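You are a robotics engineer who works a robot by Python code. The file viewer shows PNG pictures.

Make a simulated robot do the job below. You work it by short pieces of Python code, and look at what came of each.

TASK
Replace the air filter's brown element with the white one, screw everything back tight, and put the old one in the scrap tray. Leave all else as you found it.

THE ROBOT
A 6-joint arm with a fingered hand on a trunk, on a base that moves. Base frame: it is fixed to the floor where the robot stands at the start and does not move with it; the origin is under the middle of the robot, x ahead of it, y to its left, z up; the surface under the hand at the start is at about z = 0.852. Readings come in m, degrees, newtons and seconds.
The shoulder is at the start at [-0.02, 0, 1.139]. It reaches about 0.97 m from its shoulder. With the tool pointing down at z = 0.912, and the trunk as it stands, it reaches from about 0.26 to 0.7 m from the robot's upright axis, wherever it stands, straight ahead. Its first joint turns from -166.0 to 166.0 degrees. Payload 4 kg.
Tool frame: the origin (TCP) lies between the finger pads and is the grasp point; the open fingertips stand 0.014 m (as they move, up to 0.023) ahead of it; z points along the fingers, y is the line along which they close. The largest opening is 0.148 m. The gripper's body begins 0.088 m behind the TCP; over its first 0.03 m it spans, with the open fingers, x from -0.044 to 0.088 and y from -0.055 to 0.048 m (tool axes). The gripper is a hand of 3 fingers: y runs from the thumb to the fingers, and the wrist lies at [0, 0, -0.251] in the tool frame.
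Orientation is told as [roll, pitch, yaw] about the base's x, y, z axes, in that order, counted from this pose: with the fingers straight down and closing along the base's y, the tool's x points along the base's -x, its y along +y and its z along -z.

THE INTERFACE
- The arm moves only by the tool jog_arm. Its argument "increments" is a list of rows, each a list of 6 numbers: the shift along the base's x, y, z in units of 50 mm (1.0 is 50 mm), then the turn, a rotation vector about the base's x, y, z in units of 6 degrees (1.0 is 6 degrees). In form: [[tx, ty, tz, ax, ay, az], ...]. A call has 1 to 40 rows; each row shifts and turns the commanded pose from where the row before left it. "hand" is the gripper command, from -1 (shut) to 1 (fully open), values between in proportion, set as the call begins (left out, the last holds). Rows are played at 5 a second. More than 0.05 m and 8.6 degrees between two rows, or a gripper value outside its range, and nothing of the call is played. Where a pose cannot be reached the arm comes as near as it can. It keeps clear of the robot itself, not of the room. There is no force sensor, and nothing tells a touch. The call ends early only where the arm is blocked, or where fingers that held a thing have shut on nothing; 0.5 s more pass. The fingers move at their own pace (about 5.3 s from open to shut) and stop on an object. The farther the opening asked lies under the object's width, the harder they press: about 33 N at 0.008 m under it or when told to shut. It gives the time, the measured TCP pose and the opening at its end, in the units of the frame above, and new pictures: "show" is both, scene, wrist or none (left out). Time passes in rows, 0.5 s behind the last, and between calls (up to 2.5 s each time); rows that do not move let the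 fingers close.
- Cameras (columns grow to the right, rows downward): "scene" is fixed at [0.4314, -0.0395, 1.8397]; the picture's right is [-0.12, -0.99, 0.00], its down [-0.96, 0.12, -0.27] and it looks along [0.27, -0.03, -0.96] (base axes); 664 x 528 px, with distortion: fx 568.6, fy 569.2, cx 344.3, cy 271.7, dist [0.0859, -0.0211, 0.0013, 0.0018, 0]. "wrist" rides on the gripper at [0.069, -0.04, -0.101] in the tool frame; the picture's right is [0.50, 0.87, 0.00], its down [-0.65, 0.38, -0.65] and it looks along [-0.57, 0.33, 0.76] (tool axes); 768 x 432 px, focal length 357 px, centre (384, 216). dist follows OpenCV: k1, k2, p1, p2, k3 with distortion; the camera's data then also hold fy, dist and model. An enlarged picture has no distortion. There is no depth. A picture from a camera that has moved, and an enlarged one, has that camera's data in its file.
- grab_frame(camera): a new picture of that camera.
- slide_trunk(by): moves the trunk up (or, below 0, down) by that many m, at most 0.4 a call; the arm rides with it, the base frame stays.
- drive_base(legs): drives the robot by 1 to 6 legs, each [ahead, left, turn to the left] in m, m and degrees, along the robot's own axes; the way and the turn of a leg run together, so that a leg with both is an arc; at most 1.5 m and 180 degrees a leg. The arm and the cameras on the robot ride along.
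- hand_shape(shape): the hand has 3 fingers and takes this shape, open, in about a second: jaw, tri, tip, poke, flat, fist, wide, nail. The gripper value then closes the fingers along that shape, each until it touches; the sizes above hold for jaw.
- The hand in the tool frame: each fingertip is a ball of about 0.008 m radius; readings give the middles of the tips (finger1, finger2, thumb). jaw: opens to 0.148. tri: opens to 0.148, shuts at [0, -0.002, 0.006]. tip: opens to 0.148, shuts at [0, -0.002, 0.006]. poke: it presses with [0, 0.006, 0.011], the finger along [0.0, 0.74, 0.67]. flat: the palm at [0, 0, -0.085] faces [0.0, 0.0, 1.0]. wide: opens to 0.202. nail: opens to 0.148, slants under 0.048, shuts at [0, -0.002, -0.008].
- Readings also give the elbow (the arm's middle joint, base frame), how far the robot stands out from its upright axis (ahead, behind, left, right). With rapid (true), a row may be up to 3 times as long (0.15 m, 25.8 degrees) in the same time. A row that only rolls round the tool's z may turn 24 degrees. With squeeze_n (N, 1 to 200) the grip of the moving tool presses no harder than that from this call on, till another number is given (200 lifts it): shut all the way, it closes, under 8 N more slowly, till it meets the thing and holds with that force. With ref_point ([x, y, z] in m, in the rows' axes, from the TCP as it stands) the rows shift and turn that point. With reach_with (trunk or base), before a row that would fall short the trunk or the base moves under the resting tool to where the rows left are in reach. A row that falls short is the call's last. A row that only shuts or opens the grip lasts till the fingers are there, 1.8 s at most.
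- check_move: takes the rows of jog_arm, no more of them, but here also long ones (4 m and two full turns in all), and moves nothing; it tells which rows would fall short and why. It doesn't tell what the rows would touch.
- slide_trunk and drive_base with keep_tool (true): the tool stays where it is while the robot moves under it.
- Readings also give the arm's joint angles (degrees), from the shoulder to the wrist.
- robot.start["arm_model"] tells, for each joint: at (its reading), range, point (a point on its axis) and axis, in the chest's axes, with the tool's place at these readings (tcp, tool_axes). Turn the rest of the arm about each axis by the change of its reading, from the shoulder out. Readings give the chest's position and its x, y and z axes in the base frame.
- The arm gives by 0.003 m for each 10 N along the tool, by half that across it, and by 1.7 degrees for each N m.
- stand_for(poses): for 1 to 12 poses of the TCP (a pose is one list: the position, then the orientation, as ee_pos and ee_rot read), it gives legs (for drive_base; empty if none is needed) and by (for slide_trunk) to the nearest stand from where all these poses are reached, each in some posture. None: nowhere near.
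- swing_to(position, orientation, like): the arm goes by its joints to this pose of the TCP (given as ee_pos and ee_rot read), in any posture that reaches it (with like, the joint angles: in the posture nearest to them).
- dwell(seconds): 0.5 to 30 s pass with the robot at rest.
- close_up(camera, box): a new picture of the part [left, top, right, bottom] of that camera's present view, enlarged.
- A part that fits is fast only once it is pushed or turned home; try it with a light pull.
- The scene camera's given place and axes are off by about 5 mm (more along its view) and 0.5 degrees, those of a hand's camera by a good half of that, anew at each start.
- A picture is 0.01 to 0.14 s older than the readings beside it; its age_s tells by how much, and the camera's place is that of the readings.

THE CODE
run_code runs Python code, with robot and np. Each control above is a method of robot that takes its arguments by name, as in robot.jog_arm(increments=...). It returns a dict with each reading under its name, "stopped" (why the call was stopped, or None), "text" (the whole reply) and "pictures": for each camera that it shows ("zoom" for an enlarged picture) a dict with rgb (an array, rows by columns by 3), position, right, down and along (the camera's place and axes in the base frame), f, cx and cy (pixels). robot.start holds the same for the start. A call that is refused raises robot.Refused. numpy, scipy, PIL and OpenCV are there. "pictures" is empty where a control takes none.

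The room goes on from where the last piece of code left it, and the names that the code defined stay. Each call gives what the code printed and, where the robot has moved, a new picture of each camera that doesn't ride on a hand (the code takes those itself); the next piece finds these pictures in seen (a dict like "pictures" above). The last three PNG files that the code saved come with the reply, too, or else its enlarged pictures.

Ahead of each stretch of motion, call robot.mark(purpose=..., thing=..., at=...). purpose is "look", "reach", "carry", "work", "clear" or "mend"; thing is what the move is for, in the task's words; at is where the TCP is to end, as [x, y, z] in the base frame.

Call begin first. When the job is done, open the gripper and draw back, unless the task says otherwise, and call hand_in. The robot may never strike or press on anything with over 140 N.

Request:
begin()

```text
The code runs in /workdir/runs/start0.
t: 0.0
ee_pos: [0.4118, -0.2825, 1.0873]
ee_rot: [0.0, 0.0, 0.0]
opening: 0.1479
shape: jaw
fingertips: [[0.0708, 0.0414, 0.0063], [-0.0711, 0.0414, 0.0067], [-0.0004, -0.0818, 0.0058]]
joint angles: [34.9, 19.1, 0.0, 92.4, 4.4, 62.9, -126.7]
elbow: [0.1521, -0.0913, 1.4603]
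trunk travel left (down, up): [-0.287, 0.03]
robot x, y, heading: [-0.0039, 0.0013, -0.1]
stands out: [0.494, 0.268, 0.361, 0.373]
chest position: [-0.0503, -0.0003, 1.142]
chest axes: [[0.993, 0.0, -0.1181], [0.0, 1.0, 0.0], [0.1181, 0.0, 0.993]]
at 0 s; pictures: scene
```

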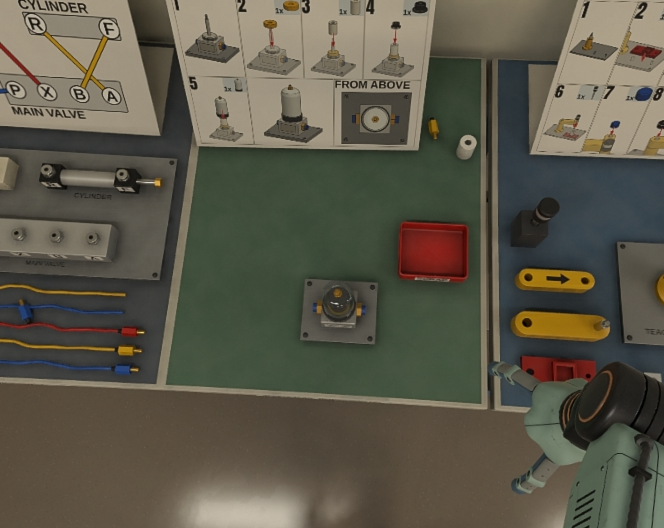

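```python
from PIL import Image
import cv2
print({k:v for k,v in robot.start.items() if k not in('pictures',)})
def zoom(cam,box,name):
    r=robot.close_up(camera=cam,box=box)
    p=r['pictures']['zoom']
    Image.fromarray(p['rgb']).save(name)
    return p
z1=zoom('scene',[160,0,440,160],'z1.png')
z2=zoom('scene',[285,260,395,355],'z2.png')
z3=zoom('scene',[385,100,505,300],'z3.png')
print({k:(v if k!='rgb' else v.shape) for k,v in z2.items()})
```

```text
{'stopped': None, 'text': 't: 0.0\nee_pos: [0.4118, -0.2825, 1.0873]\nee_rot: [0.0, 0.0, 0.0]\nopening: 0.1479\nshape: jaw\nfingertips: [[0.0708, 0.0414, 0.0063], [-0.0711, 0.0414, 0.0067], [-0.0004, -0.0818, 0.0058]]\njoint angles: [34.9, 19.1, 0.0, 92.4, 4.4, 62.9, -126.7]\nelbow: [0.1521, -0.0913, 1.4603]\ntrunk travel left (down, up): [-0.287, 0.03]\nrobot x, y, heading: [-0.0039, 0.0013, -0.1]\nstands out: [0.494, 0.268, 0.361, 0.373]\nchest position: [-0.0503, -0.0003, 1.142]\nchest axes: [[0.993, 0.0, -0.1181], [0.0, 1.0, 0.0], [0.1181, 0.0, 0.993]]', 't': 0.0, 'ee_pos': [0.4118, -0.2825, 1.0873], 'ee_rot': [0.0, 0.0, 0.0], 'opening': 0.1479, 'shape': 'jaw', 'fingertips': [[0.0708, 0.0414, 0.0063], [-0.0711, 0.0414, 0.0067], [-0.0004, -0.0818, 0.0058]], 'joint angles': [34.9, 19.1, 0.0, 92.4, 4.4, 62.9, -126.7], 'elbow': [0.1521, -0.0913, 1.4603], 'trunk travel left (down, up)': [-0.287, 0.03], 'robot x, y, heading': [-0.0039, 0.0013, -0.1], 'stands out': [0.494, 0.268, 0.361, 0.373], 'chest position': [-0.0503, -0.0003, 1.142], 'chest axes': [[0.993, 0.0, -0.1181], [0.0, 1.0, 0.0], [0.1181, 0.0, 0.993]], 'arm_model': {'at': [34.86, 19.1, 0.0, 92.45, 4.37, 62.92, -126.67], 'range': [[-164.0, 164.0], [-84.0, 118.0], [0.0, 0.0], [2.0, 147.0], [-164.0, 164.0], [-115.0, 115.0], [-172.0, 172.0]], 'point': [[0.03,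 0.0, -0.1675], [0.03, 0.0, 0.0], [0.0602, -0.021, 0.1061], [0.16, -0.0906, 0.3413], [0.2559, -0.1574, 0.3361], [0.4352, -0.2823, 0.2498], [0.4435, -0.2823, 0.1803]], 'axis': [[0.0, 0.0, -1.0], [0.5716, 0.8205, 0.0], [0.0, 0.0, 0.0], [0.5716, 0.8205, 0.0], [0.7631, -0.5317, -0.3673], [0.5929, 0.8021, 0.0708], [0.1186, 0.0, -0.9929]], 'slides': [False, False, False, False, False, False, False], 'tcp': [0.465, -0.2823, 0.0008], 'tool_axes': [[-0.9929, -0.0001, -0.1186], [-0.0001, 1.0, 0.0], [0.1186, 0.0, -0.9929]]}}
{'position': array([ 0.4314, -0.0395,  1.8397]), 'right': array([-0.1235, -0.9923,  0.    ]), 'down': array([-0.9562,  0.119 , -0.2674]), 'along': array([ 0.2654, -0.033 , -0.9636]), 'f': 3144.9, 'cx': 355.8, 'cy': 64.4, 'age_s': 0.082, 'rgb': (524, 664, 3)}
at 0 s; pictures: z1.png, z2.png, z3.png
```

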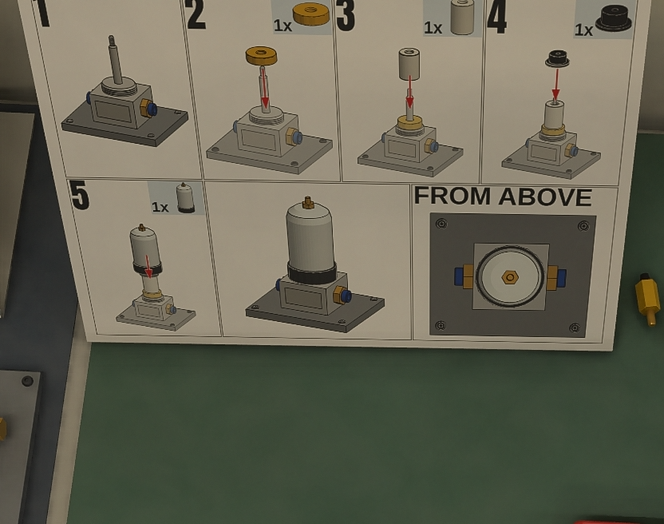

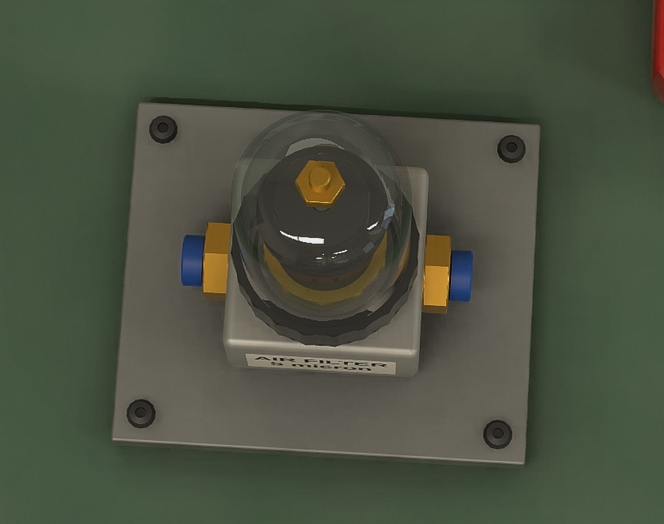

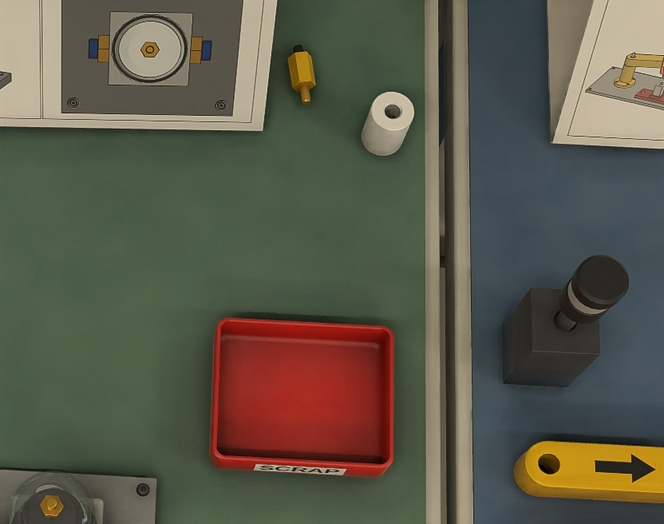

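```python
z1=zoom('scene',[170,0,305,85],'z1.png')
z2=zoom('scene',[300,0,435,85],'z2.png')
z3=zoom('scene',[185,70,335,150],'z3.png')
```

```text
at 0 s; pictures: z1.png, z2.png, z3.png
```

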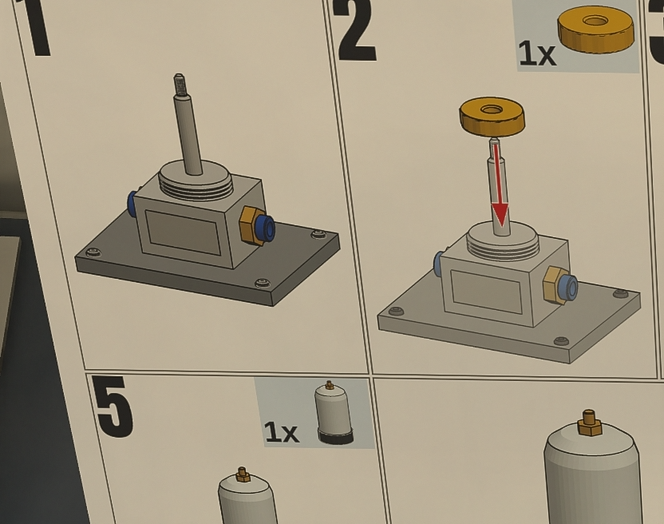

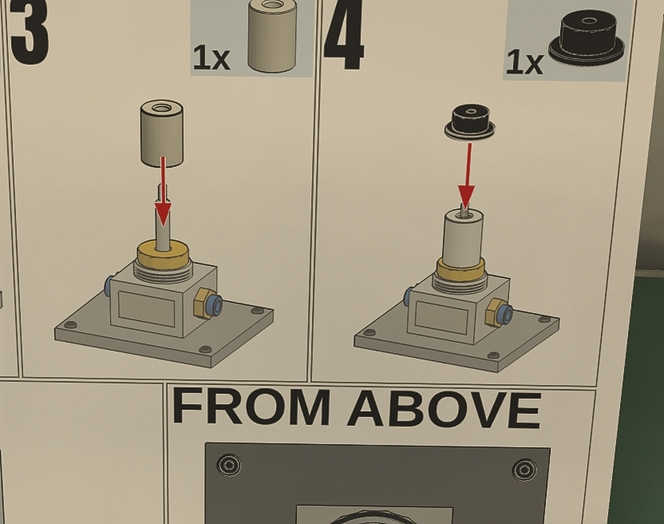

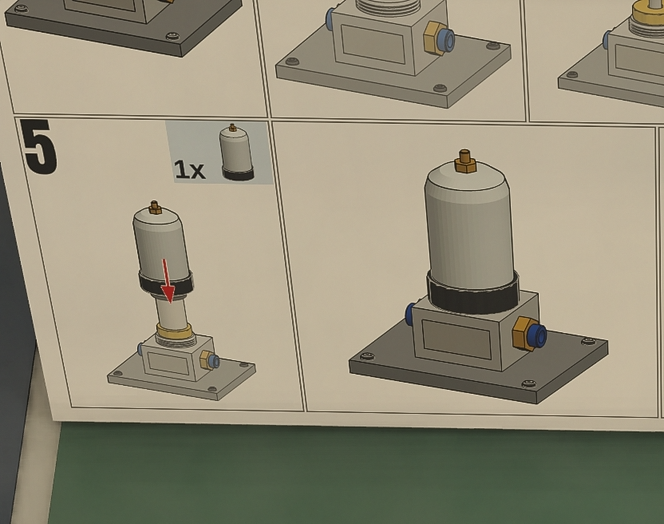

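```python
zw=zoom('scene',[420,105,500,170],'z1.png')
zf=zoom('scene',[305,275,375,335],'z2.png')
r=robot.grab_frame(camera='wrist')
w0=r['pictures']['wrist']
Image.fromarray(w0['rgb']).save('w.png')
for p in (zw,zf,w0): print({k:(v if k!='rgb' else v.shape) for k,v in p.items()})
```

```text
{'position': array([ 0.4314, -0.0395,  1.8397]), 'right': array([-0.1235, -0.9923,  0.    ]), 'down': array([-0.9562,  0.119 , -0.2674]), 'along': array([ 0.2654, -0.033 , -0.9636]), 'f': 4616.0, 'cx': -598.3, 'cy': 1341.5, 'age_s': 0.082, 'rgb': (524, 664, 3)}
{'position': array([ 0.4314, -0.0395,  1.8397]), 'right': array([-0.1235, -0.9923,  0.    ]), 'down': array([-0.9562,  0.119 , -0.2674]), 'along': array([ 0.2654, -0.033 , -0.9636]), 'f': 4974.5, 'cx': 369.7, 'cy': -28.6, 'age_s': 0.082, 'rgb': (524, 664, 3)}
{'position': array([ 0.3424, -0.3223,  1.1902]), 'right': array([-0.5003,  0.8659,  0.    ]), 'down': array([0.6545, 0.3782, 0.6547]), 'along': array([ 0.5669,  0.3276, -0.7559]), 'f': 357.4, 'cx': 384.0, 'cy': 216.0, 'age_s': 0.094, 'rgb': (432, 768, 3)}
at 0 s; pictures: z1.png, z2.png, w.png
```

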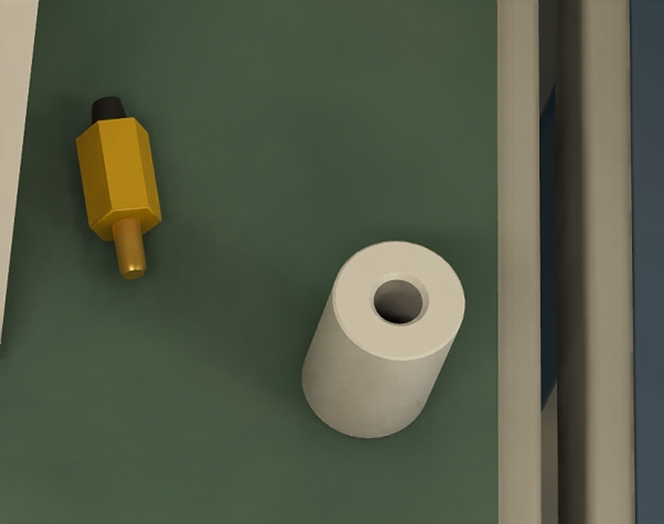

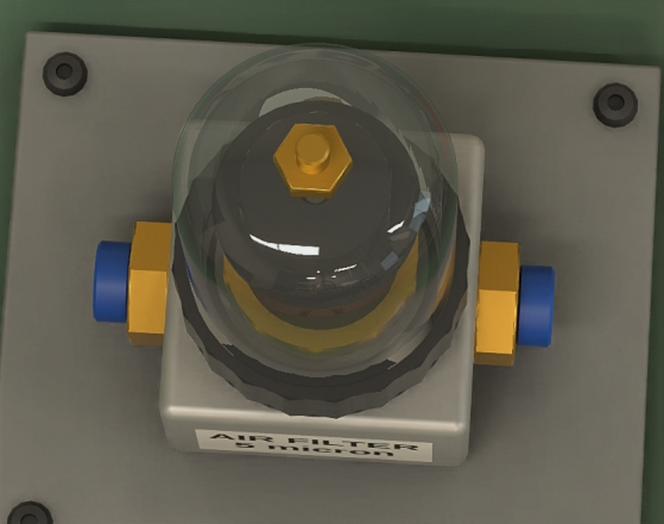

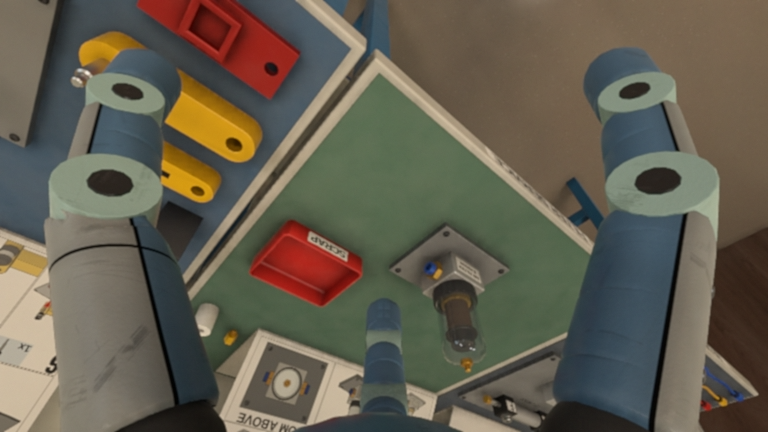

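```python
wf=zoom('wrist',[380,215,530,385],'z1.png')
wf2=zoom('wrist',[405,272,520,380],'z2.png')
ww=zoom('wrist',[160,285,280,355],'z3.png')
for p in (wf,wf2,ww): print({k:(v if k!='rgb' else v.shape) for k,v in p.items()})
```

```text
{'position': array([ 0.3424, -0.3223,  1.1902]), 'right': array([-0.5003,  0.8659,  0.    ]), 'down': array([0.6545, 0.3782, 0.6547]), 'along': array([ 0.5669,  0.3276, -0.7559]), 'f': 908.1, 'cx': 203.6, 'cy': 2.5, 'age_s': 0.094, 'rgb': (432, 768, 3)}
{'position': array([ 0.3424, -0.3223,  1.1902]), 'right': array([-0.5003,  0.8659,  0.    ]), 'down': array([0.6545, 0.3782, 0.6547]), 'along': array([ 0.5669,  0.3276, -0.7559]), 'f': 1429.4, 'cx': 70.0, 'cy': -224.0, 'age_s': 0.094, 'rgb': (432, 768, 3)}
{'position': array([ 0.3424, -0.3223,  1.1902]), 'right': array([-0.5003,  0.8659,  0.    ]), 'down': array([0.6545, 0.3782, 0.6547]), 'along': array([ 0.5669,  0.3276, -0.7559]), 'f': 2205.4, 'cx': 1396.1, 'cy': -425.8, 'age_s': 0.094, 'rgb': (432, 768, 3)}
at 0 s; pictures: z1.png, z2.png, z3.png
```

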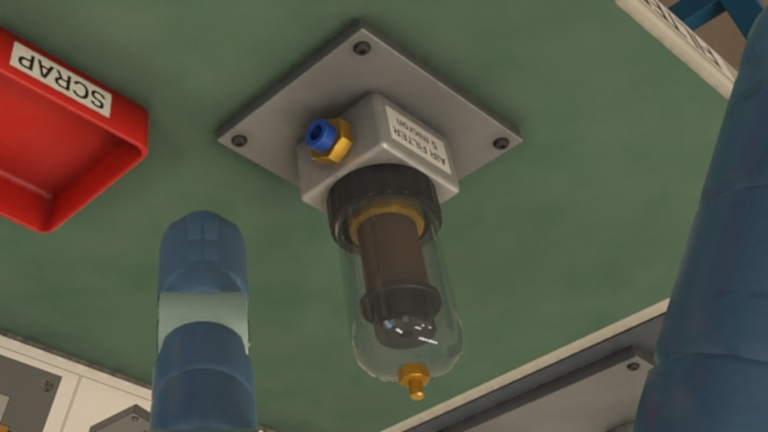

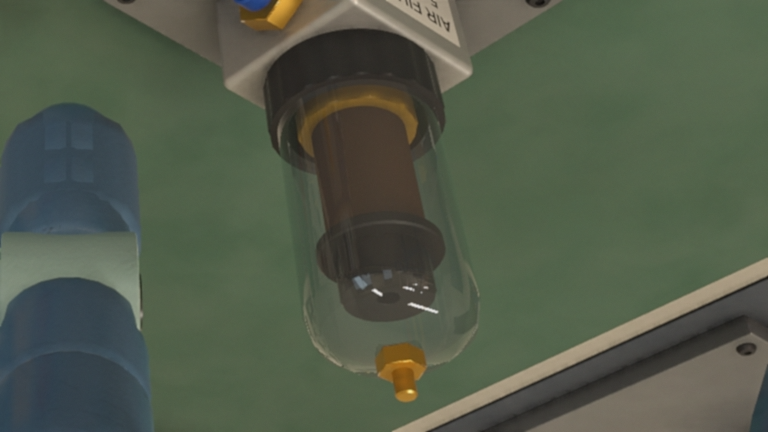

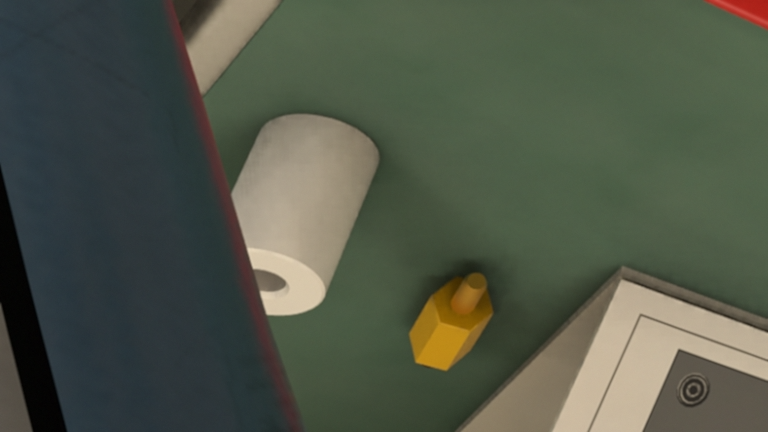

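```python
np.set_printoptions(precision=4,suppress=True)
def ray(p,u,v):
    d=np.array(p['along'])+np.array(p['right'])*(u-p['cx'])/p['f']+np.array(p['down'])*(v-p['cy'])/p['f']
    return np.array(p['position']),d/np.linalg.norm(d)
def onz(p,u,v,z):
    o,d=ray(p,u,v); return o+d*(z-o[2])/d[2]
def proj(p,X):
    X=np.atleast_2d(X)-np.array(p['position'])
    zz=X@np.array(p['along'])
    return np.stack([p['cx']+p['f']*(X@np.array(p['right']))/zz,p['cy']+p['f']*(X@np.array(p['down']))/zz],1)
def tri(*obs):
    A=np.zeros((3,3));b=np.zeros(3);R=[]
    for p,u,v in obs:
        o,d=ray(p,u,v);M=np.eye(3)-np.outer(d,d);A+=M;b+=M@o;R.append((o,M))
    X=np.linalg.solve(A,b)
    return X,[round(float(np.linalg.norm(M@(X-o))),4) for o,M in R]
zp=zoom('scene',[285,260,395,355],'zp.png')
print('tip',tri((zf,313,149),(wf2,406,395)))
print('screw near-right',tri((zp,497,433),(wf,362,48)))
print('screw near-left',tri((zp,140,412),(wf,501,143)))
print('screw far-right',tri((zp,512,147),(wf,239,141)))
print('corner near-right',tri((zp,524,463),(wf,361,27)))
print('corner near-left',tri((zp,112,439),(wf,522,140)))
print('corner far-right',tri((zp,541,125),(wf,218,139)))
print('white top',tri((zw,401,299),(ww,265,281)))
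print('yellow tip',tri((zw,133,272),(ww,476,280)))
```

```text
tip (array([ 0.629 , -0.0531,  1.0067]), [0.002, 0.002])
screw near-right (array([ 0.5742, -0.1004,  0.8661]), [0.0023, 0.0023])
screw near-left (array([0.5945, 0.0089, 0.8656]), [0.0022, 0.0022])
screw far-right (array([ 0.6643, -0.117 ,  0.8664]), [0.0027, 0.0027])
corner near-right (array([ 0.5643, -0.1077,  0.8639]), [0.0021, 0.0021])
corner near-left (array([0.5875, 0.0184, 0.8645]), [0.0019, 0.0019])
corner far-right (array([ 0.6704, -0.127 ,  0.8648]), [0.003, 0.003])
white top (array([ 0.9058, -0.3232,  0.8943]), [0.0038, 0.0038])
yellow tip (array([ 0.9366, -0.2725,  0.8623]), [0.0032, 0.0032])
at 0 s; pictures: zp.png
```

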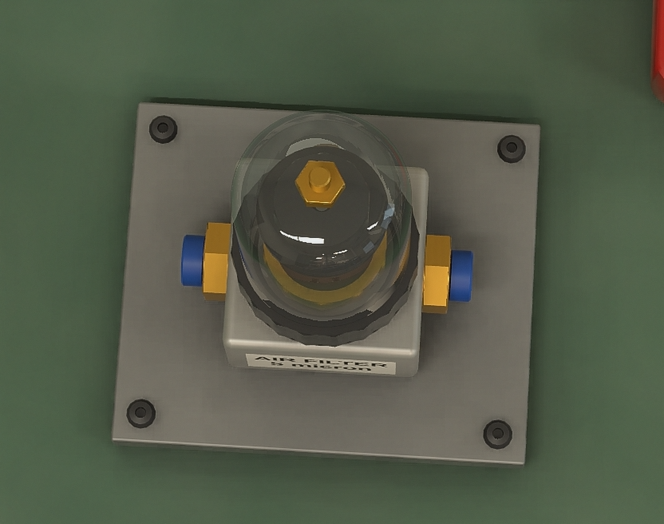

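```python
S=robot.start['pictures']['scene']
print({k:(v if k!='rgb' else v.shape) for k,v in S.items()})
K=np.array([[568.6,0,344.3],[0,569.2,271.7],[0,0,1]]);D=np.array([0.0859,-0.0211,0.0013,0.0018,0])
def sz(u,v,z=0.852):
    x,y=cv2.undistortPoints(np.array([[[u,v]]],float),K,D)[0,0]
    d=np.array(S['along'])+x*np.array(S['right'])+y*np.array(S['down']);o=np.array(S['position'])
    return o+d*(z-o[2])/d[2]
for n,(u,v,z) in dict(frontL=(163,390,.852),frontR=(487,409,.852),backR=(487,58,.852),cardL=(198,146,.852),cardR=(419,151,.852),tray1=(401,222,.88),tray2=(469,224,.88),tray3=(467,279,.88),tray4=(399,275,.88),knob=(547,208,.93),blk=(527,238,.852),card2=(531,154,.852),far=(0,381,.852)).items(): print(n,sz(u,v,z))
P=[[0.629,-0.054,0.95,0,0,0],[0.629,-0.054,1.07,0,0,0],[0.906,-0.323,0.885,0,0,0],[0.906,-0.323,0.95,0,0,0],[0.70,-0.24,0.90,0,0,0]]
print(robot.stand_for(poses=P))
print(robot.stand_for(poses=P[:2]))
print(robot.check_move(increments=[[(0.629-0.4118)/.05,(-0.054+0.2825)/.05,0,0,0,0],[0,0,-2.7,0,0,0]])['text'])
```

```text
{'position': array([ 0.4314, -0.0395,  1.8397]), 'right': array([-0.1235, -0.9923,  0.    ]), 'down': array([-0.9562,  0.119 , -0.2674]), 'along': array([ 0.2654, -0.033 , -0.9636]), 'f': 568.6, 'cx': 344.3, 'cy': 271.7, 'fy': 569.2, 'dist': array([ 0.0859, -0.0211,  0.0013,  0.0018,  0.    ]), 'model': 'radial', 'age_s': 0.082, 'rgb': (528, 664, 3)}
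frontL [0.5361 0.2559 0.852 ]
frontR [ 0.438  -0.2805  0.852 ]
backR [ 1.1036 -0.407   0.852 ]
cardL [0.9843 0.1727 0.852 ]
cardR [ 0.9225 -0.2439  0.852 ]
tray1 [ 0.7748 -0.1846  0.88  ]
tray2 [ 0.7559 -0.3039  0.88  ]
tray3 [ 0.6564 -0.2822  0.88  ]
tray4 [ 0.678  -0.1664  0.88  ]
knob [ 0.7507 -0.4246  0.93  ]
blk [ 0.7256 -0.41    0.852 ]
card2 [ 0.8887 -0.4511  0.852 ]
far [0.5874 0.5202 0.852 ]
{'stopped': None, 'text': 'legs: [[0.375, 0.075, 0.0]]\nby: 0.0', 'legs': [[0.375, 0.075, 0.0]], 'by': 0.0, 'pictures': {}}
{'stopped': None, 'text': 'legs: [[0.15, 0.0, 0.0]]\nby: 0.0', 'legs': [[0.15, 0.0, 0.0]], 'by': 0.0, 'pictures': {}}
every row is in reach
fingertips at the last pose, as now bent (base frame): [[0.558, -0.013, 0.947], [0.7, -0.013, 0.947], [0.629, -0.136, 0.947]]
at 0 s; pictures: scene
```

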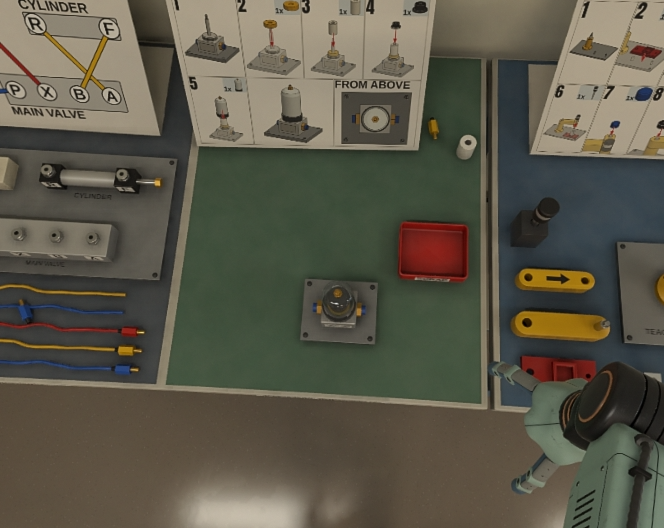

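```python
a=zoom('wrist',[280,0,480,112],'z1.png')
b=zoom('wrist',[480,130,680,260],'z2.png')
c=zoom('scene',[300,340,664,528],'z3.png')
print(onz(w0,572,180,0),onz(w0,575,222,0))
for P_ in ([P[2]],[P[3]],P[2:4],[[0.906,-0.323,0.885,0,-20,0]],[[0.906,-0.323,0.885,0,-30,0]],[[0.85,-0.3,0.885,0,0,0]],[[0.8,-0.28,0.885,0,0,0]],[[0.95,0,0.885,0,0,0]],[[1.0,0,0.885,0,0,0]],[[0.88,-0.6,0.95,0,0,0]]):
    print(P_,robot.stand_for(poses=P_)['text'].replace('\n',' '))
print(robot.check_move(increments=[[(0.906-0.4118)/.05,(-0.323+0.2825)/.05,-4,0,0,0]])['text'])
```

```text
[0.6868 0.7566 0.    ] [0.8385 0.9506 0.    ]
[[0.906, -0.323, 0.885, 0, 0, 0]] legs: [[0.525, 0.075, 0.0]] by: -0.2
[[0.906, -0.323, 0.95, 0, 0, 0]] legs: [[0.525, 0.075, 0.0]] by: -0.2
[[0.906, -0.323, 0.885, 0, 0, 0], [0.906, -0.323, 0.95, 0, 0, 0]] legs: [[0.525, 0.075, 0.0]] by: -0.2
[[0.906, -0.323, 0.885, 0, -20, 0]] legs: [[0.45, 0.075, 0.0]] by: -0.1
[[0.906, -0.323, 0.885, 0, -30, 0]] legs: [[0.375, 0.075, 0.0]] by: 0.0
[[0.85, -0.3, 0.885, 0, 0, 0]] legs: [[0.45, 0.075, 0.0]] by: -0.1
[[0.8, -0.28, 0.885, 0, 0, 0]] legs: [[0.375, 0.075, 0.0]] by: 0.0
[[0.95, 0, 0.885, 0, 0, 0]] legs: [[0.45, 0.075, 0.0]] by: -0.1
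[[1.0, 0, 0.885, 0, 0, 0]] legs: [[0.525, 0.075, 0.0]] by: -0.2
[[0.88, -0.6, 0.95, 0, 0, 0]] legs: [[0.375, -0.675, 0.0]] by: -0.2
would fall short: row 1 (row 1: the arm is stretched; short by 0.3 m and 0.0 degrees; no clear posture reaches the last pose from here; it does with the base 0.45 m ahead and 0.0 to the left; with reach_with the robot looks for a place from which the rows are in reach)
fingertips at the last pose, as now bent (base frame): [[0.835, -0.282, 0.882], [0.977, -0.282, 0.882], [0.906, -0.405, 0.882]]
at 0 s; pictures: scene, z1.png, z2.png, z3.png
```

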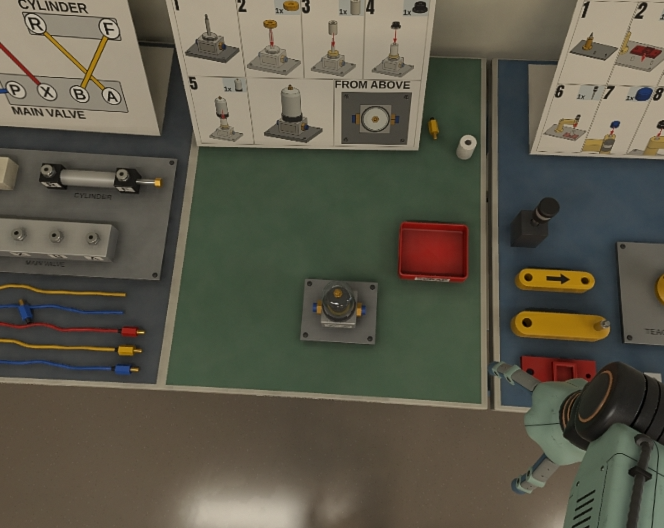

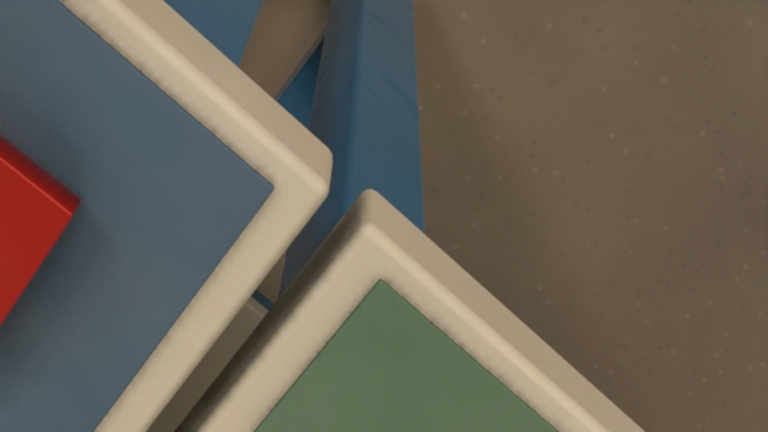

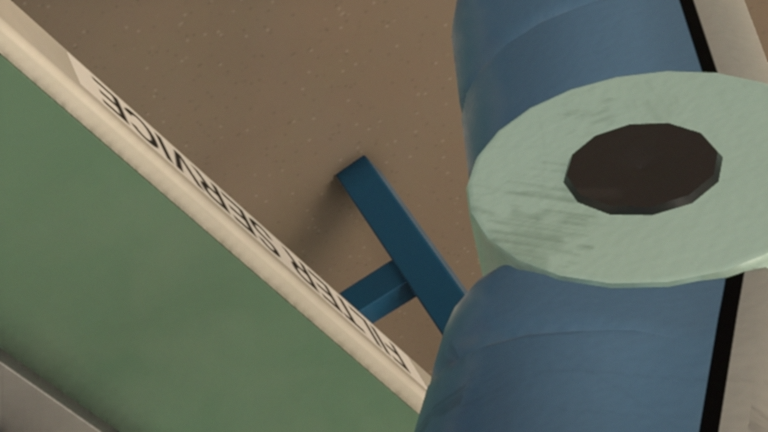

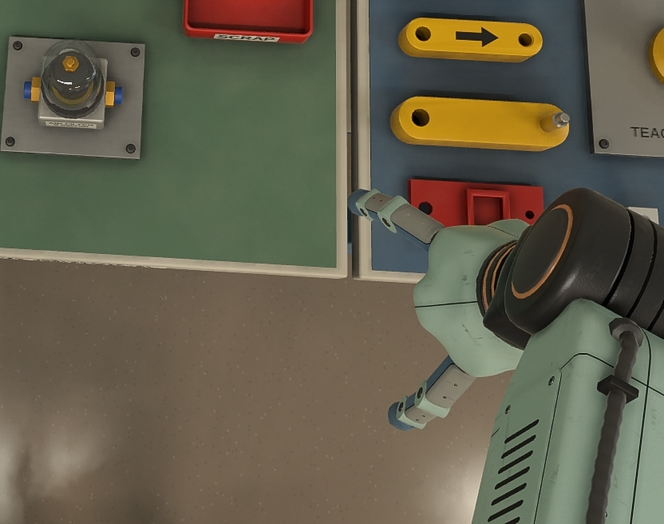

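```python
from scipy.spatial.transform import Rotation as Rot
from scipy.optimize import least_squares
AM=robot.start['arm_model']
def fk(q,cp,ca):
    T=np.eye(4)
    for i in range(7):
        ax=np.array(AM['axis'][i])
        if np.linalg.norm(ax)<.5: continue
        Rm=Rot.from_rotvec(ax/np.linalg.norm(ax)*np.radians(q[i]-AM['at'][i])).as_matrix();p=np.array(AM['point'][i])
        Ti=np.eye(4);Ti[:3,:3]=Rm;Ti[:3,3]=p-Rm@p;T=T@Ti
    C=np.array(ca).T
    return np.array(cp)+C@(T[:3,:3]@np.array(AM['tcp'])+T[:3,3]), C@T[:3,:3]@np.array(AM['tool_axes']).T
R0=np.diag([-1.,1,-1])
def Rtool(rpy): return Rot.from_euler('xyz',rpy,degrees=True).as_matrix()@R0
def ik(pos,rpy,cp,ca,q0):
    idx=[0,1,3,4,5,6];Rt=Rtool(rpy)
    def f(x):
        q=np.zeros(7);q[idx]=x;p,Rm=fk(q,cp,ca)
        return np.r_[p-pos,0.2*Rot.from_matrix(Rm@Rt.T).as_rotvec()]
    s=least_squares(f,np.array(q0)[idx]);q=np.zeros(7);q[idx]=s.x
    return q.round(1),round(float(np.linalg.norm(s.fun)),4)
cp=np.array(robot.start['chest position'])+[0.375,0.075,0];ca=robot.start['chest axes']
for p in ([0.629,-0.054,0.93],[0.629,-0.054,0.965],[0.629,-0.054,1.07],[0.906,-0.323,0.885],[0.906,-0.323,0.95],[0.72,0.10,0.92],[0.79,-0.06,0.87],[0.716,-0.234,0.9]):
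    print(p,ik(np.array(p),[0,0,0],cp,ca,AM['at']))
for P_ in ([[1.4,0,1.2,0,0,0]],[[-0.9,0.3,0.9,0,0,0]],[[0.0,0.95,0.9,0,0,0]],[[0.0,-0.95,0.9,0,0,0]]):
    print(P_,robot.stand_for(poses=P_)['text'].replace('\n',' '))
for uv in ((413,0),(425,228),(362,0),(342,195),(333,0)):
    o,d=ray(a,*uv);print(np.degrees(np.arctan2(d[1],d[0])))
print(onz(a,370,222,0.852))
```

```text
[0.629, -0.054, 0.93] (array([  25.7,    9.9,    0. ,  142.3,    7.9,   21.9, -122.9]), 0.0)
[0.629, -0.054, 0.965] (array([  26. ,    4. ,    0. ,  141.1,    6.2,   28.9, -121.3]), 0.0)
[0.629, -0.054, 1.07] (array([  27.1,   -9.7,    0. ,  133.8,    4. ,   50. , -119.6]), 0.0)
[0.906, -0.323, 0.885] (array([  36. ,   59.7,    0. ,   52.3,    4.5,   62.6, -127.8]), 0.0)
[0.906, -0.323, 0.95] (array([  36.4,   54.8,    0. ,   51. ,    4.3,   68.8, -127.7]), 0.0)
[0.72, 0.1, 0.92] (array([ -4. ,  16.7,   0. , 131.2,  -1.1,  25.4, -85. ]), 0.0)
[0.79, -0.06, 0.87] (array([  17.2,   31.7,    0. ,  114.1,    4.3,   27.8, -110.9]), 0.0)
[0.716, -0.234, 0.9] (array([  40.8,   31.2,    0. ,  110.1,    8. ,   33.9, -137.2]), 0.0)
[[1.4, 0, 1.2, 0, 0, 0]] legs: None by: None
[[-0.9, 0.3, 0.9, 0, 0, 0]] legs: [[-0.375, 0.075, 0.0]] by: 0.0
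[[0.0, 0.95, 0.9, 0, 0, 0]] legs: [[-0.075, 0.375, 0.0]] by: 0.0
[[0.0, -0.95, 0.9, 0, 0, 0]] legs: [[0.075, -0.375, 0.0]] by: 0.0
32.893960816855255
33.325423563231965
22.182138953805858
22.22152247971767
16.281890136951212
[ 0.4355 -0.2765  0.852 ]
at 0 s; pictures: scene
```

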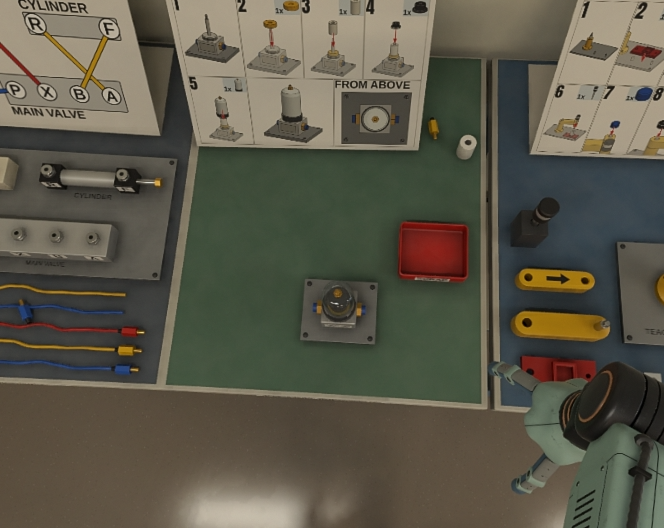

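```python
robot.mark(purpose='reach',thing="air filter's bowl",at=[0.772,-0.2075,1.087])
r=robot.drive_base(legs=[[0.22,0.075,0],[0.14,0,0]])
print(r['text'])
last=r
def wrist(name='w.png'):
    p=robot.grab_frame(camera='wrist')['pictures']['wrist']
    Image.fromarray(p['rgb']).save(name);return p
w1=wrist()
```

```text
t: 3.0
ee_pos: [0.77, -0.2078, 1.0881]
ee_rot: [0.0, 0.0, 0.0]
opening: 0.1479
shape: jaw
fingertips: [[0.0708, 0.0414, 0.0063], [-0.0711, 0.0414, 0.0067], [-0.0004, -0.0818, 0.0058]]
joint angles: [34.9, 19.1, 0.0, 92.4, 4.4, 62.9, -126.7]
elbow: [0.5064, -0.0173, 1.4611]
trunk travel left (down, up): [-0.287, 0.03]
robot x, y, heading: [0.3564, 0.0753, 0.2]
stands out: [0.495, 0.268, 0.361, 0.373]
chest position: [0.3092, 0.0747, 1.1421]
chest axes: [[0.9929, 0.0, -0.1188], [0.0, 1.0, 0.0], [0.1188, 0.0, 0.9929]]
at 3 s; pictures: scene, w.png
```

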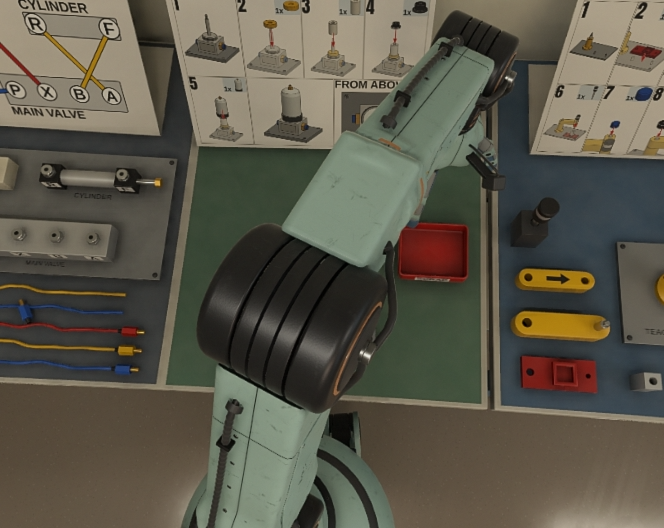

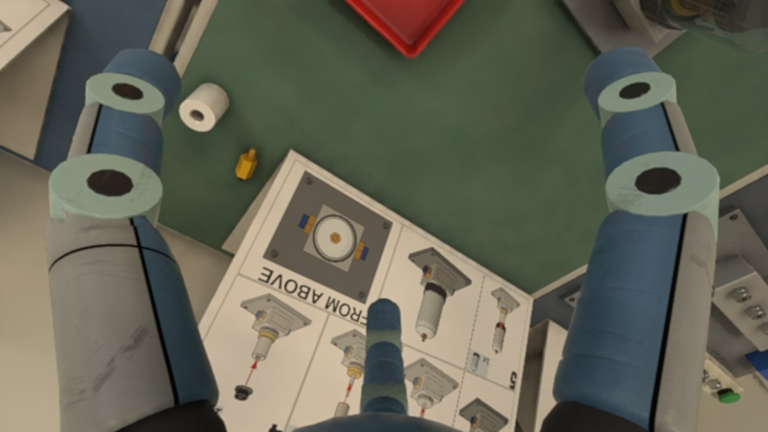

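```python
ww1=zoom('wrist',[140,71,268,143],'z1.png')
wc1=zoom('wrist',[190,220,560,432],'z2.png')
wf1=zoom('wrist',[560,0,768,117],'z3.png')
print({k:(v if k!='rgb' else v.shape) for k,v in w1.items()})
```

```text
{'position': array([ 0.7022, -0.2484,  1.1894]), 'right': array([-0.4996,  0.8662, -0.0015]), 'down': array([0.655 , 0.3789, 0.6538]), 'along': array([ 0.5669,  0.3256, -0.7567]), 'f': 357.4, 'cx': 384.0, 'cy': 216.0, 'age_s': 0.078, 'rgb': (432, 768, 3)}
at 3 s; pictures: z1.png, z2.png, z3.png
```

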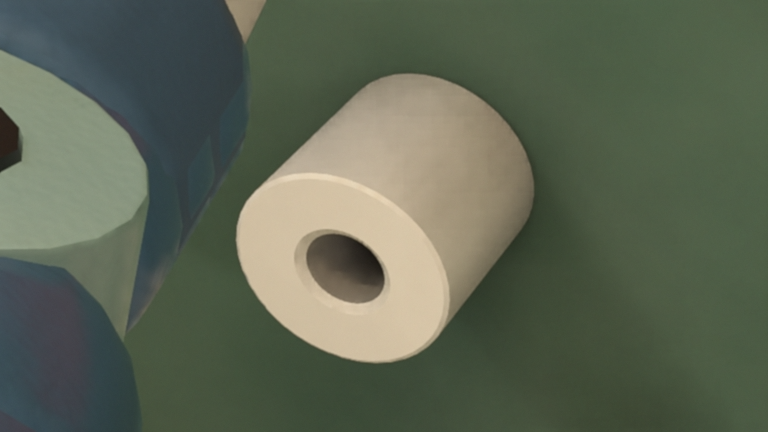

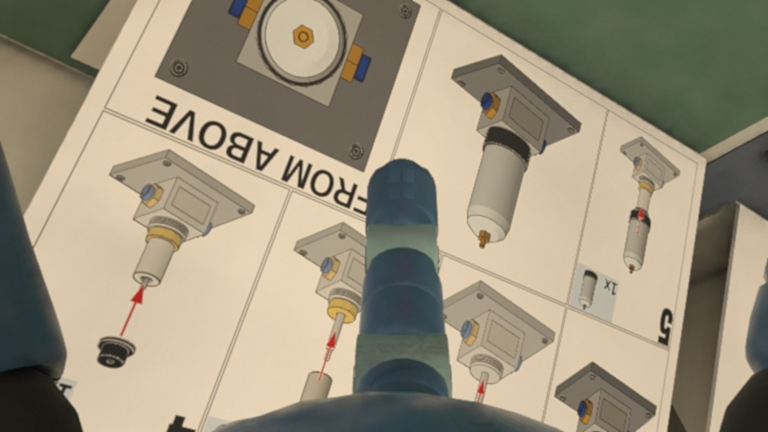

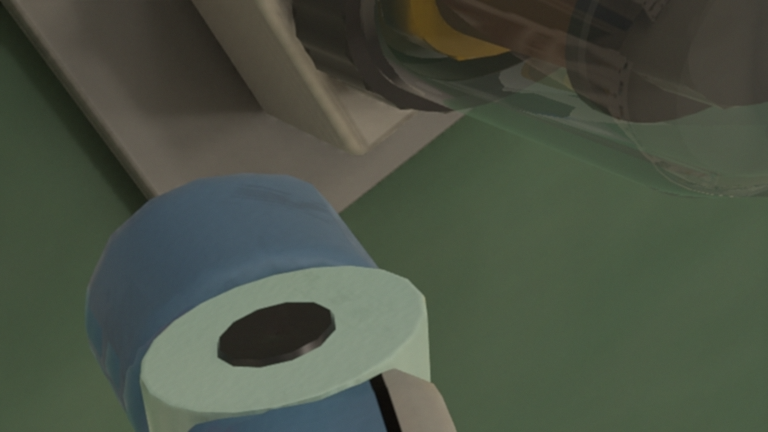

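```python
print('white top',tri((ww1,342,270),(ww,265,281)), tri((ww1,342,270),(zw,401,299)))
def circ(c,rad,n=72):
    t=np.linspace(0,2*np.pi,n);return np.stack([c[0]+rad*np.cos(t),c[1]+rad*np.sin(t),np.full(n,c[2])],1)
def overlay(p,circles,name,sc=1):
    im=np.ascontiguousarray(cv2.resize(p['rgb'],None,fx=sc,fy=sc,interpolation=cv2.INTER_CUBIC))
    for c,rad in circles:
        uv=proj(p,circ(c,rad))*sc
        for q in uv: cv2.circle(im,(int(round(q[0])),int(round(q[1]))),1,(0,255,255),-1)
    Image.fromarray(im).save(name)
t=onz(wf2,406,395,1.0067);print(t)
ax=t[:2]
overlay(wf2,[((*ax,0.897),0.028),((*ax,0.911),0.028),((*ax,0.981),0.025),((*ax,0.959),0.0185),((*ax,0.974),0.0135),((*ax,0.914),0.015)],'o.png',2)
def rows_to(dp,dyaw,n):
    return [[*(np.array(dp)/n/0.05),0,0,dyaw/n/6]]*n
cmd=np.array([0.7705,-0.208,1.0877]);cyaw=0.
rows=rows_to(np.array([0.629,-0.054,1.045])-cmd,-160,4)+rows_to([0,0,-0.085],-120,3)+rows_to([0,0,0],330,8)
print(robot.check_move(increments=rows)['text'])
```

```text
white top (array([ 0.905 , -0.3209,  0.8934]), [0.0012, 0.0012]) (array([ 0.9053, -0.324 ,  0.8958]), [0.0026, 0.0026])
[ 0.627  -0.0524  1.0067]
every row is in reach
fingertips at the last pose, as now bent (base frame): [[0.551, -0.082, 0.954], [0.643, 0.027, 0.955], [0.691, -0.106, 0.954]]
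at 3 s; pictures: scene, o.png
```

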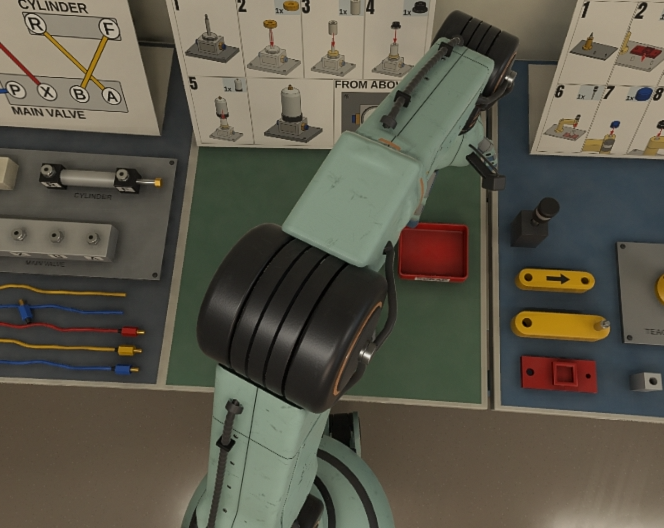

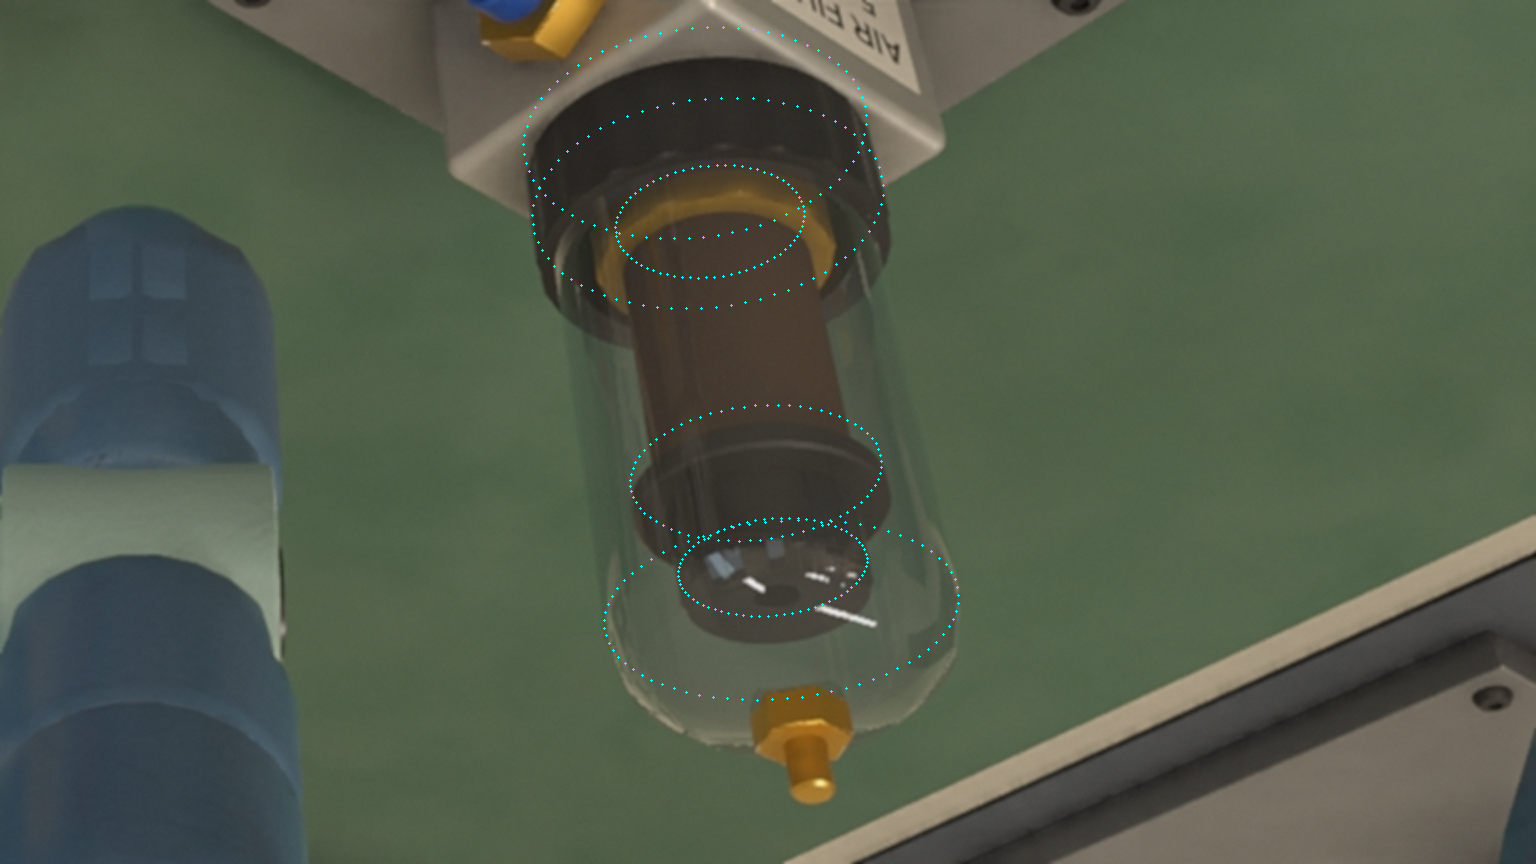

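```python
def hv(op): return float(np.clip(-1+2*op/0.148,-1,1))
LOG=[]
def rep(r):
    ft=np.array(r['fingertips'])
    print('t',r['t'],'cmd',cmd,round(cyaw,1),'| pos',r['ee_pos'],'rot',r['ee_rot'],'open',r['opening'],'stopped',r['stopped'])
    A=np.c_[2*ft[:,:2],np.ones(3)];s=np.linalg.solve(A,(ft[:,:2]**2).sum(1))
    print('   tips',r['fingertips'],'centre',s[:2],'dia',round(2*(np.sqrt(s[2]+s[:2]@s[:2])-0.008),4),'q',r['joint angles'],'chest',r['chest position'])
def play(rows,**k):
    global cmd,cyaw,last
    rows=[[float(x) for x in w] for w in rows]
    r=robot.jog_arm(increments=rows,**k)
    s=np.array(rows).sum(0);cmd=cmd+s[:3]*0.05;cyaw+=s[5]*6
    last=r;LOG.append((cmd.copy(),cyaw,{a:b for a,b in r.items() if a!='pictures'}));rep(r)
    if r['stopped']: print(r['text'])
    return r
def seg(p0,y0,p1,y1,step=0.03,astep=8.4):
    dp=np.array(p1)-np.array(p0);dy=y1-y0
    n=int(max(1,np.ceil(np.linalg.norm(dp)/step),np.ceil(abs(dy)/astep)))
    return rows_to(dp,dy,n)
def path(*wps):
    p,y=cmd,cyaw;rows=[]
    for w in wps:
        rows+=seg(p,y,w[0],w[1],*w[2:]);p,y=np.array(w[0]),w[1]
    return rows
robot.mark(purpose='reach',thing="air filter's bowl",at=[0.628,-0.053,0.96])
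r=play(path(([0.628,-0.053,1.045],-160)),hand=hv(0.09))
w2=wrist()
wb2=zoom('wrist',[234,0,534,300],'z1.png')
```

```text
t 7.4 cmd [ 0.628 -0.053  1.045] -160.0 | pos [0.6279, -0.0512, 1.0457] rot [0.1, 0.1, -160.0] open 0.0896 stopped None
   tips [[0.0462, 0.0269, 0.0063], [-0.0455, 0.0267, 0.0065], [-0.0007, -0.0533, 0.006]] centre [ 0.0004 -0.0001] dia 0.0904 q [25.1, -5.5, 0.0, 133.9, 3.9, 45.4, 42.4] chest [0.3087, 0.0748, 1.142]
at 7 s; pictures: scene, w.png, z1.png
```

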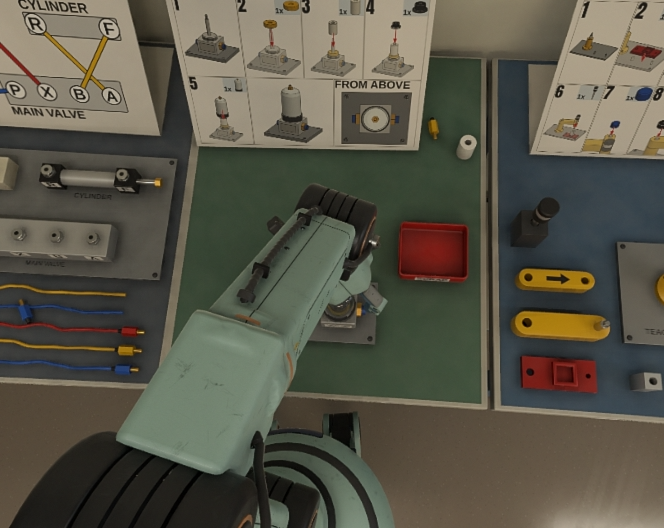

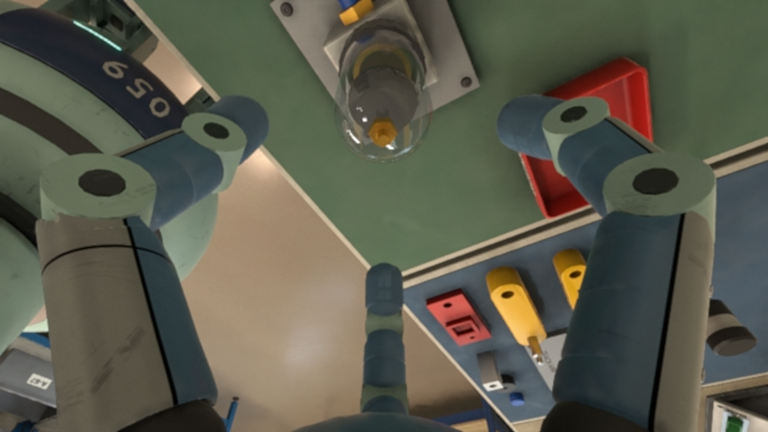

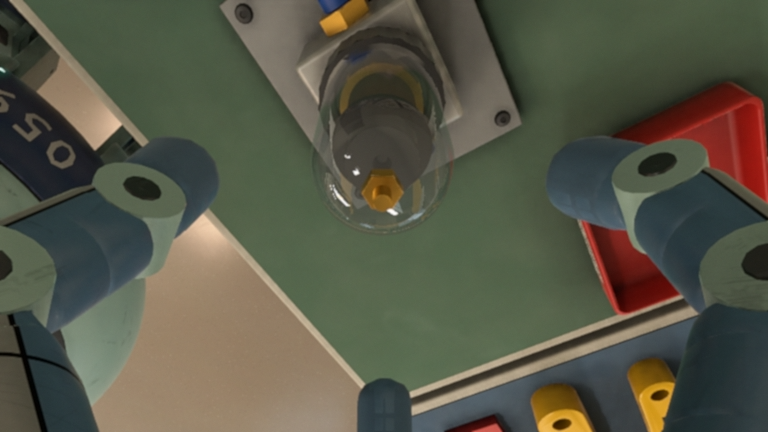

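```python
wt2=zoom('wrist',[320,96,448,168],'z1.png')
wt2b=zoom('wrist',[256,0,512,144],'zz.png')
print({k:(v if k!='rgb' else v.shape) for k,v in wt2.items()})
print(tri((wb2,382,202),(wf2,406,395)))
r=play(path(([0.628,-0.053,0.962],-280)))
w3=wrist()
wt3=zoom('wrist',[234,180,534,400],'z2.png')
Image.fromarray(wt2['rgb']).save('z1.png')
```

```text
{'position': array([0.6775, 0.0085, 1.1488]), 'right': array([ 0.7647, -0.6444,  0.0031]), 'down': array([-0.4893, -0.5775,  0.6537]), 'along': array([-0.4194, -0.5014, -0.7568]), 'f': 2144.1, 'cx': 384.0, 'cy': 720.0, 'age_s': 0.065, 'rgb': (432, 768, 3)}
(array([ 0.6271, -0.0517,  1.0064]), [0.0004, 0.0004])
t 10.9 cmd [ 0.628 -0.053  0.962] -280.0 | pos [0.6285, -0.0519, 0.9639] rot [-0.1, 0.0, 80.0] open 0.0896 stopped None
   tips [[0.0462, 0.0269, 0.0063], [-0.0455, 0.0267, 0.0065], [-0.0007, -0.0533, 0.006]] centre [ 0.0004 -0.0001] dia 0.0904 q [24.4, 5.6, 0.0, 138.9, 5.9, 29.4, 160.5] chest [0.3087, 0.0748, 1.142]
at 11 s; pictures: scene, w.png, z2.png, z1.png
```

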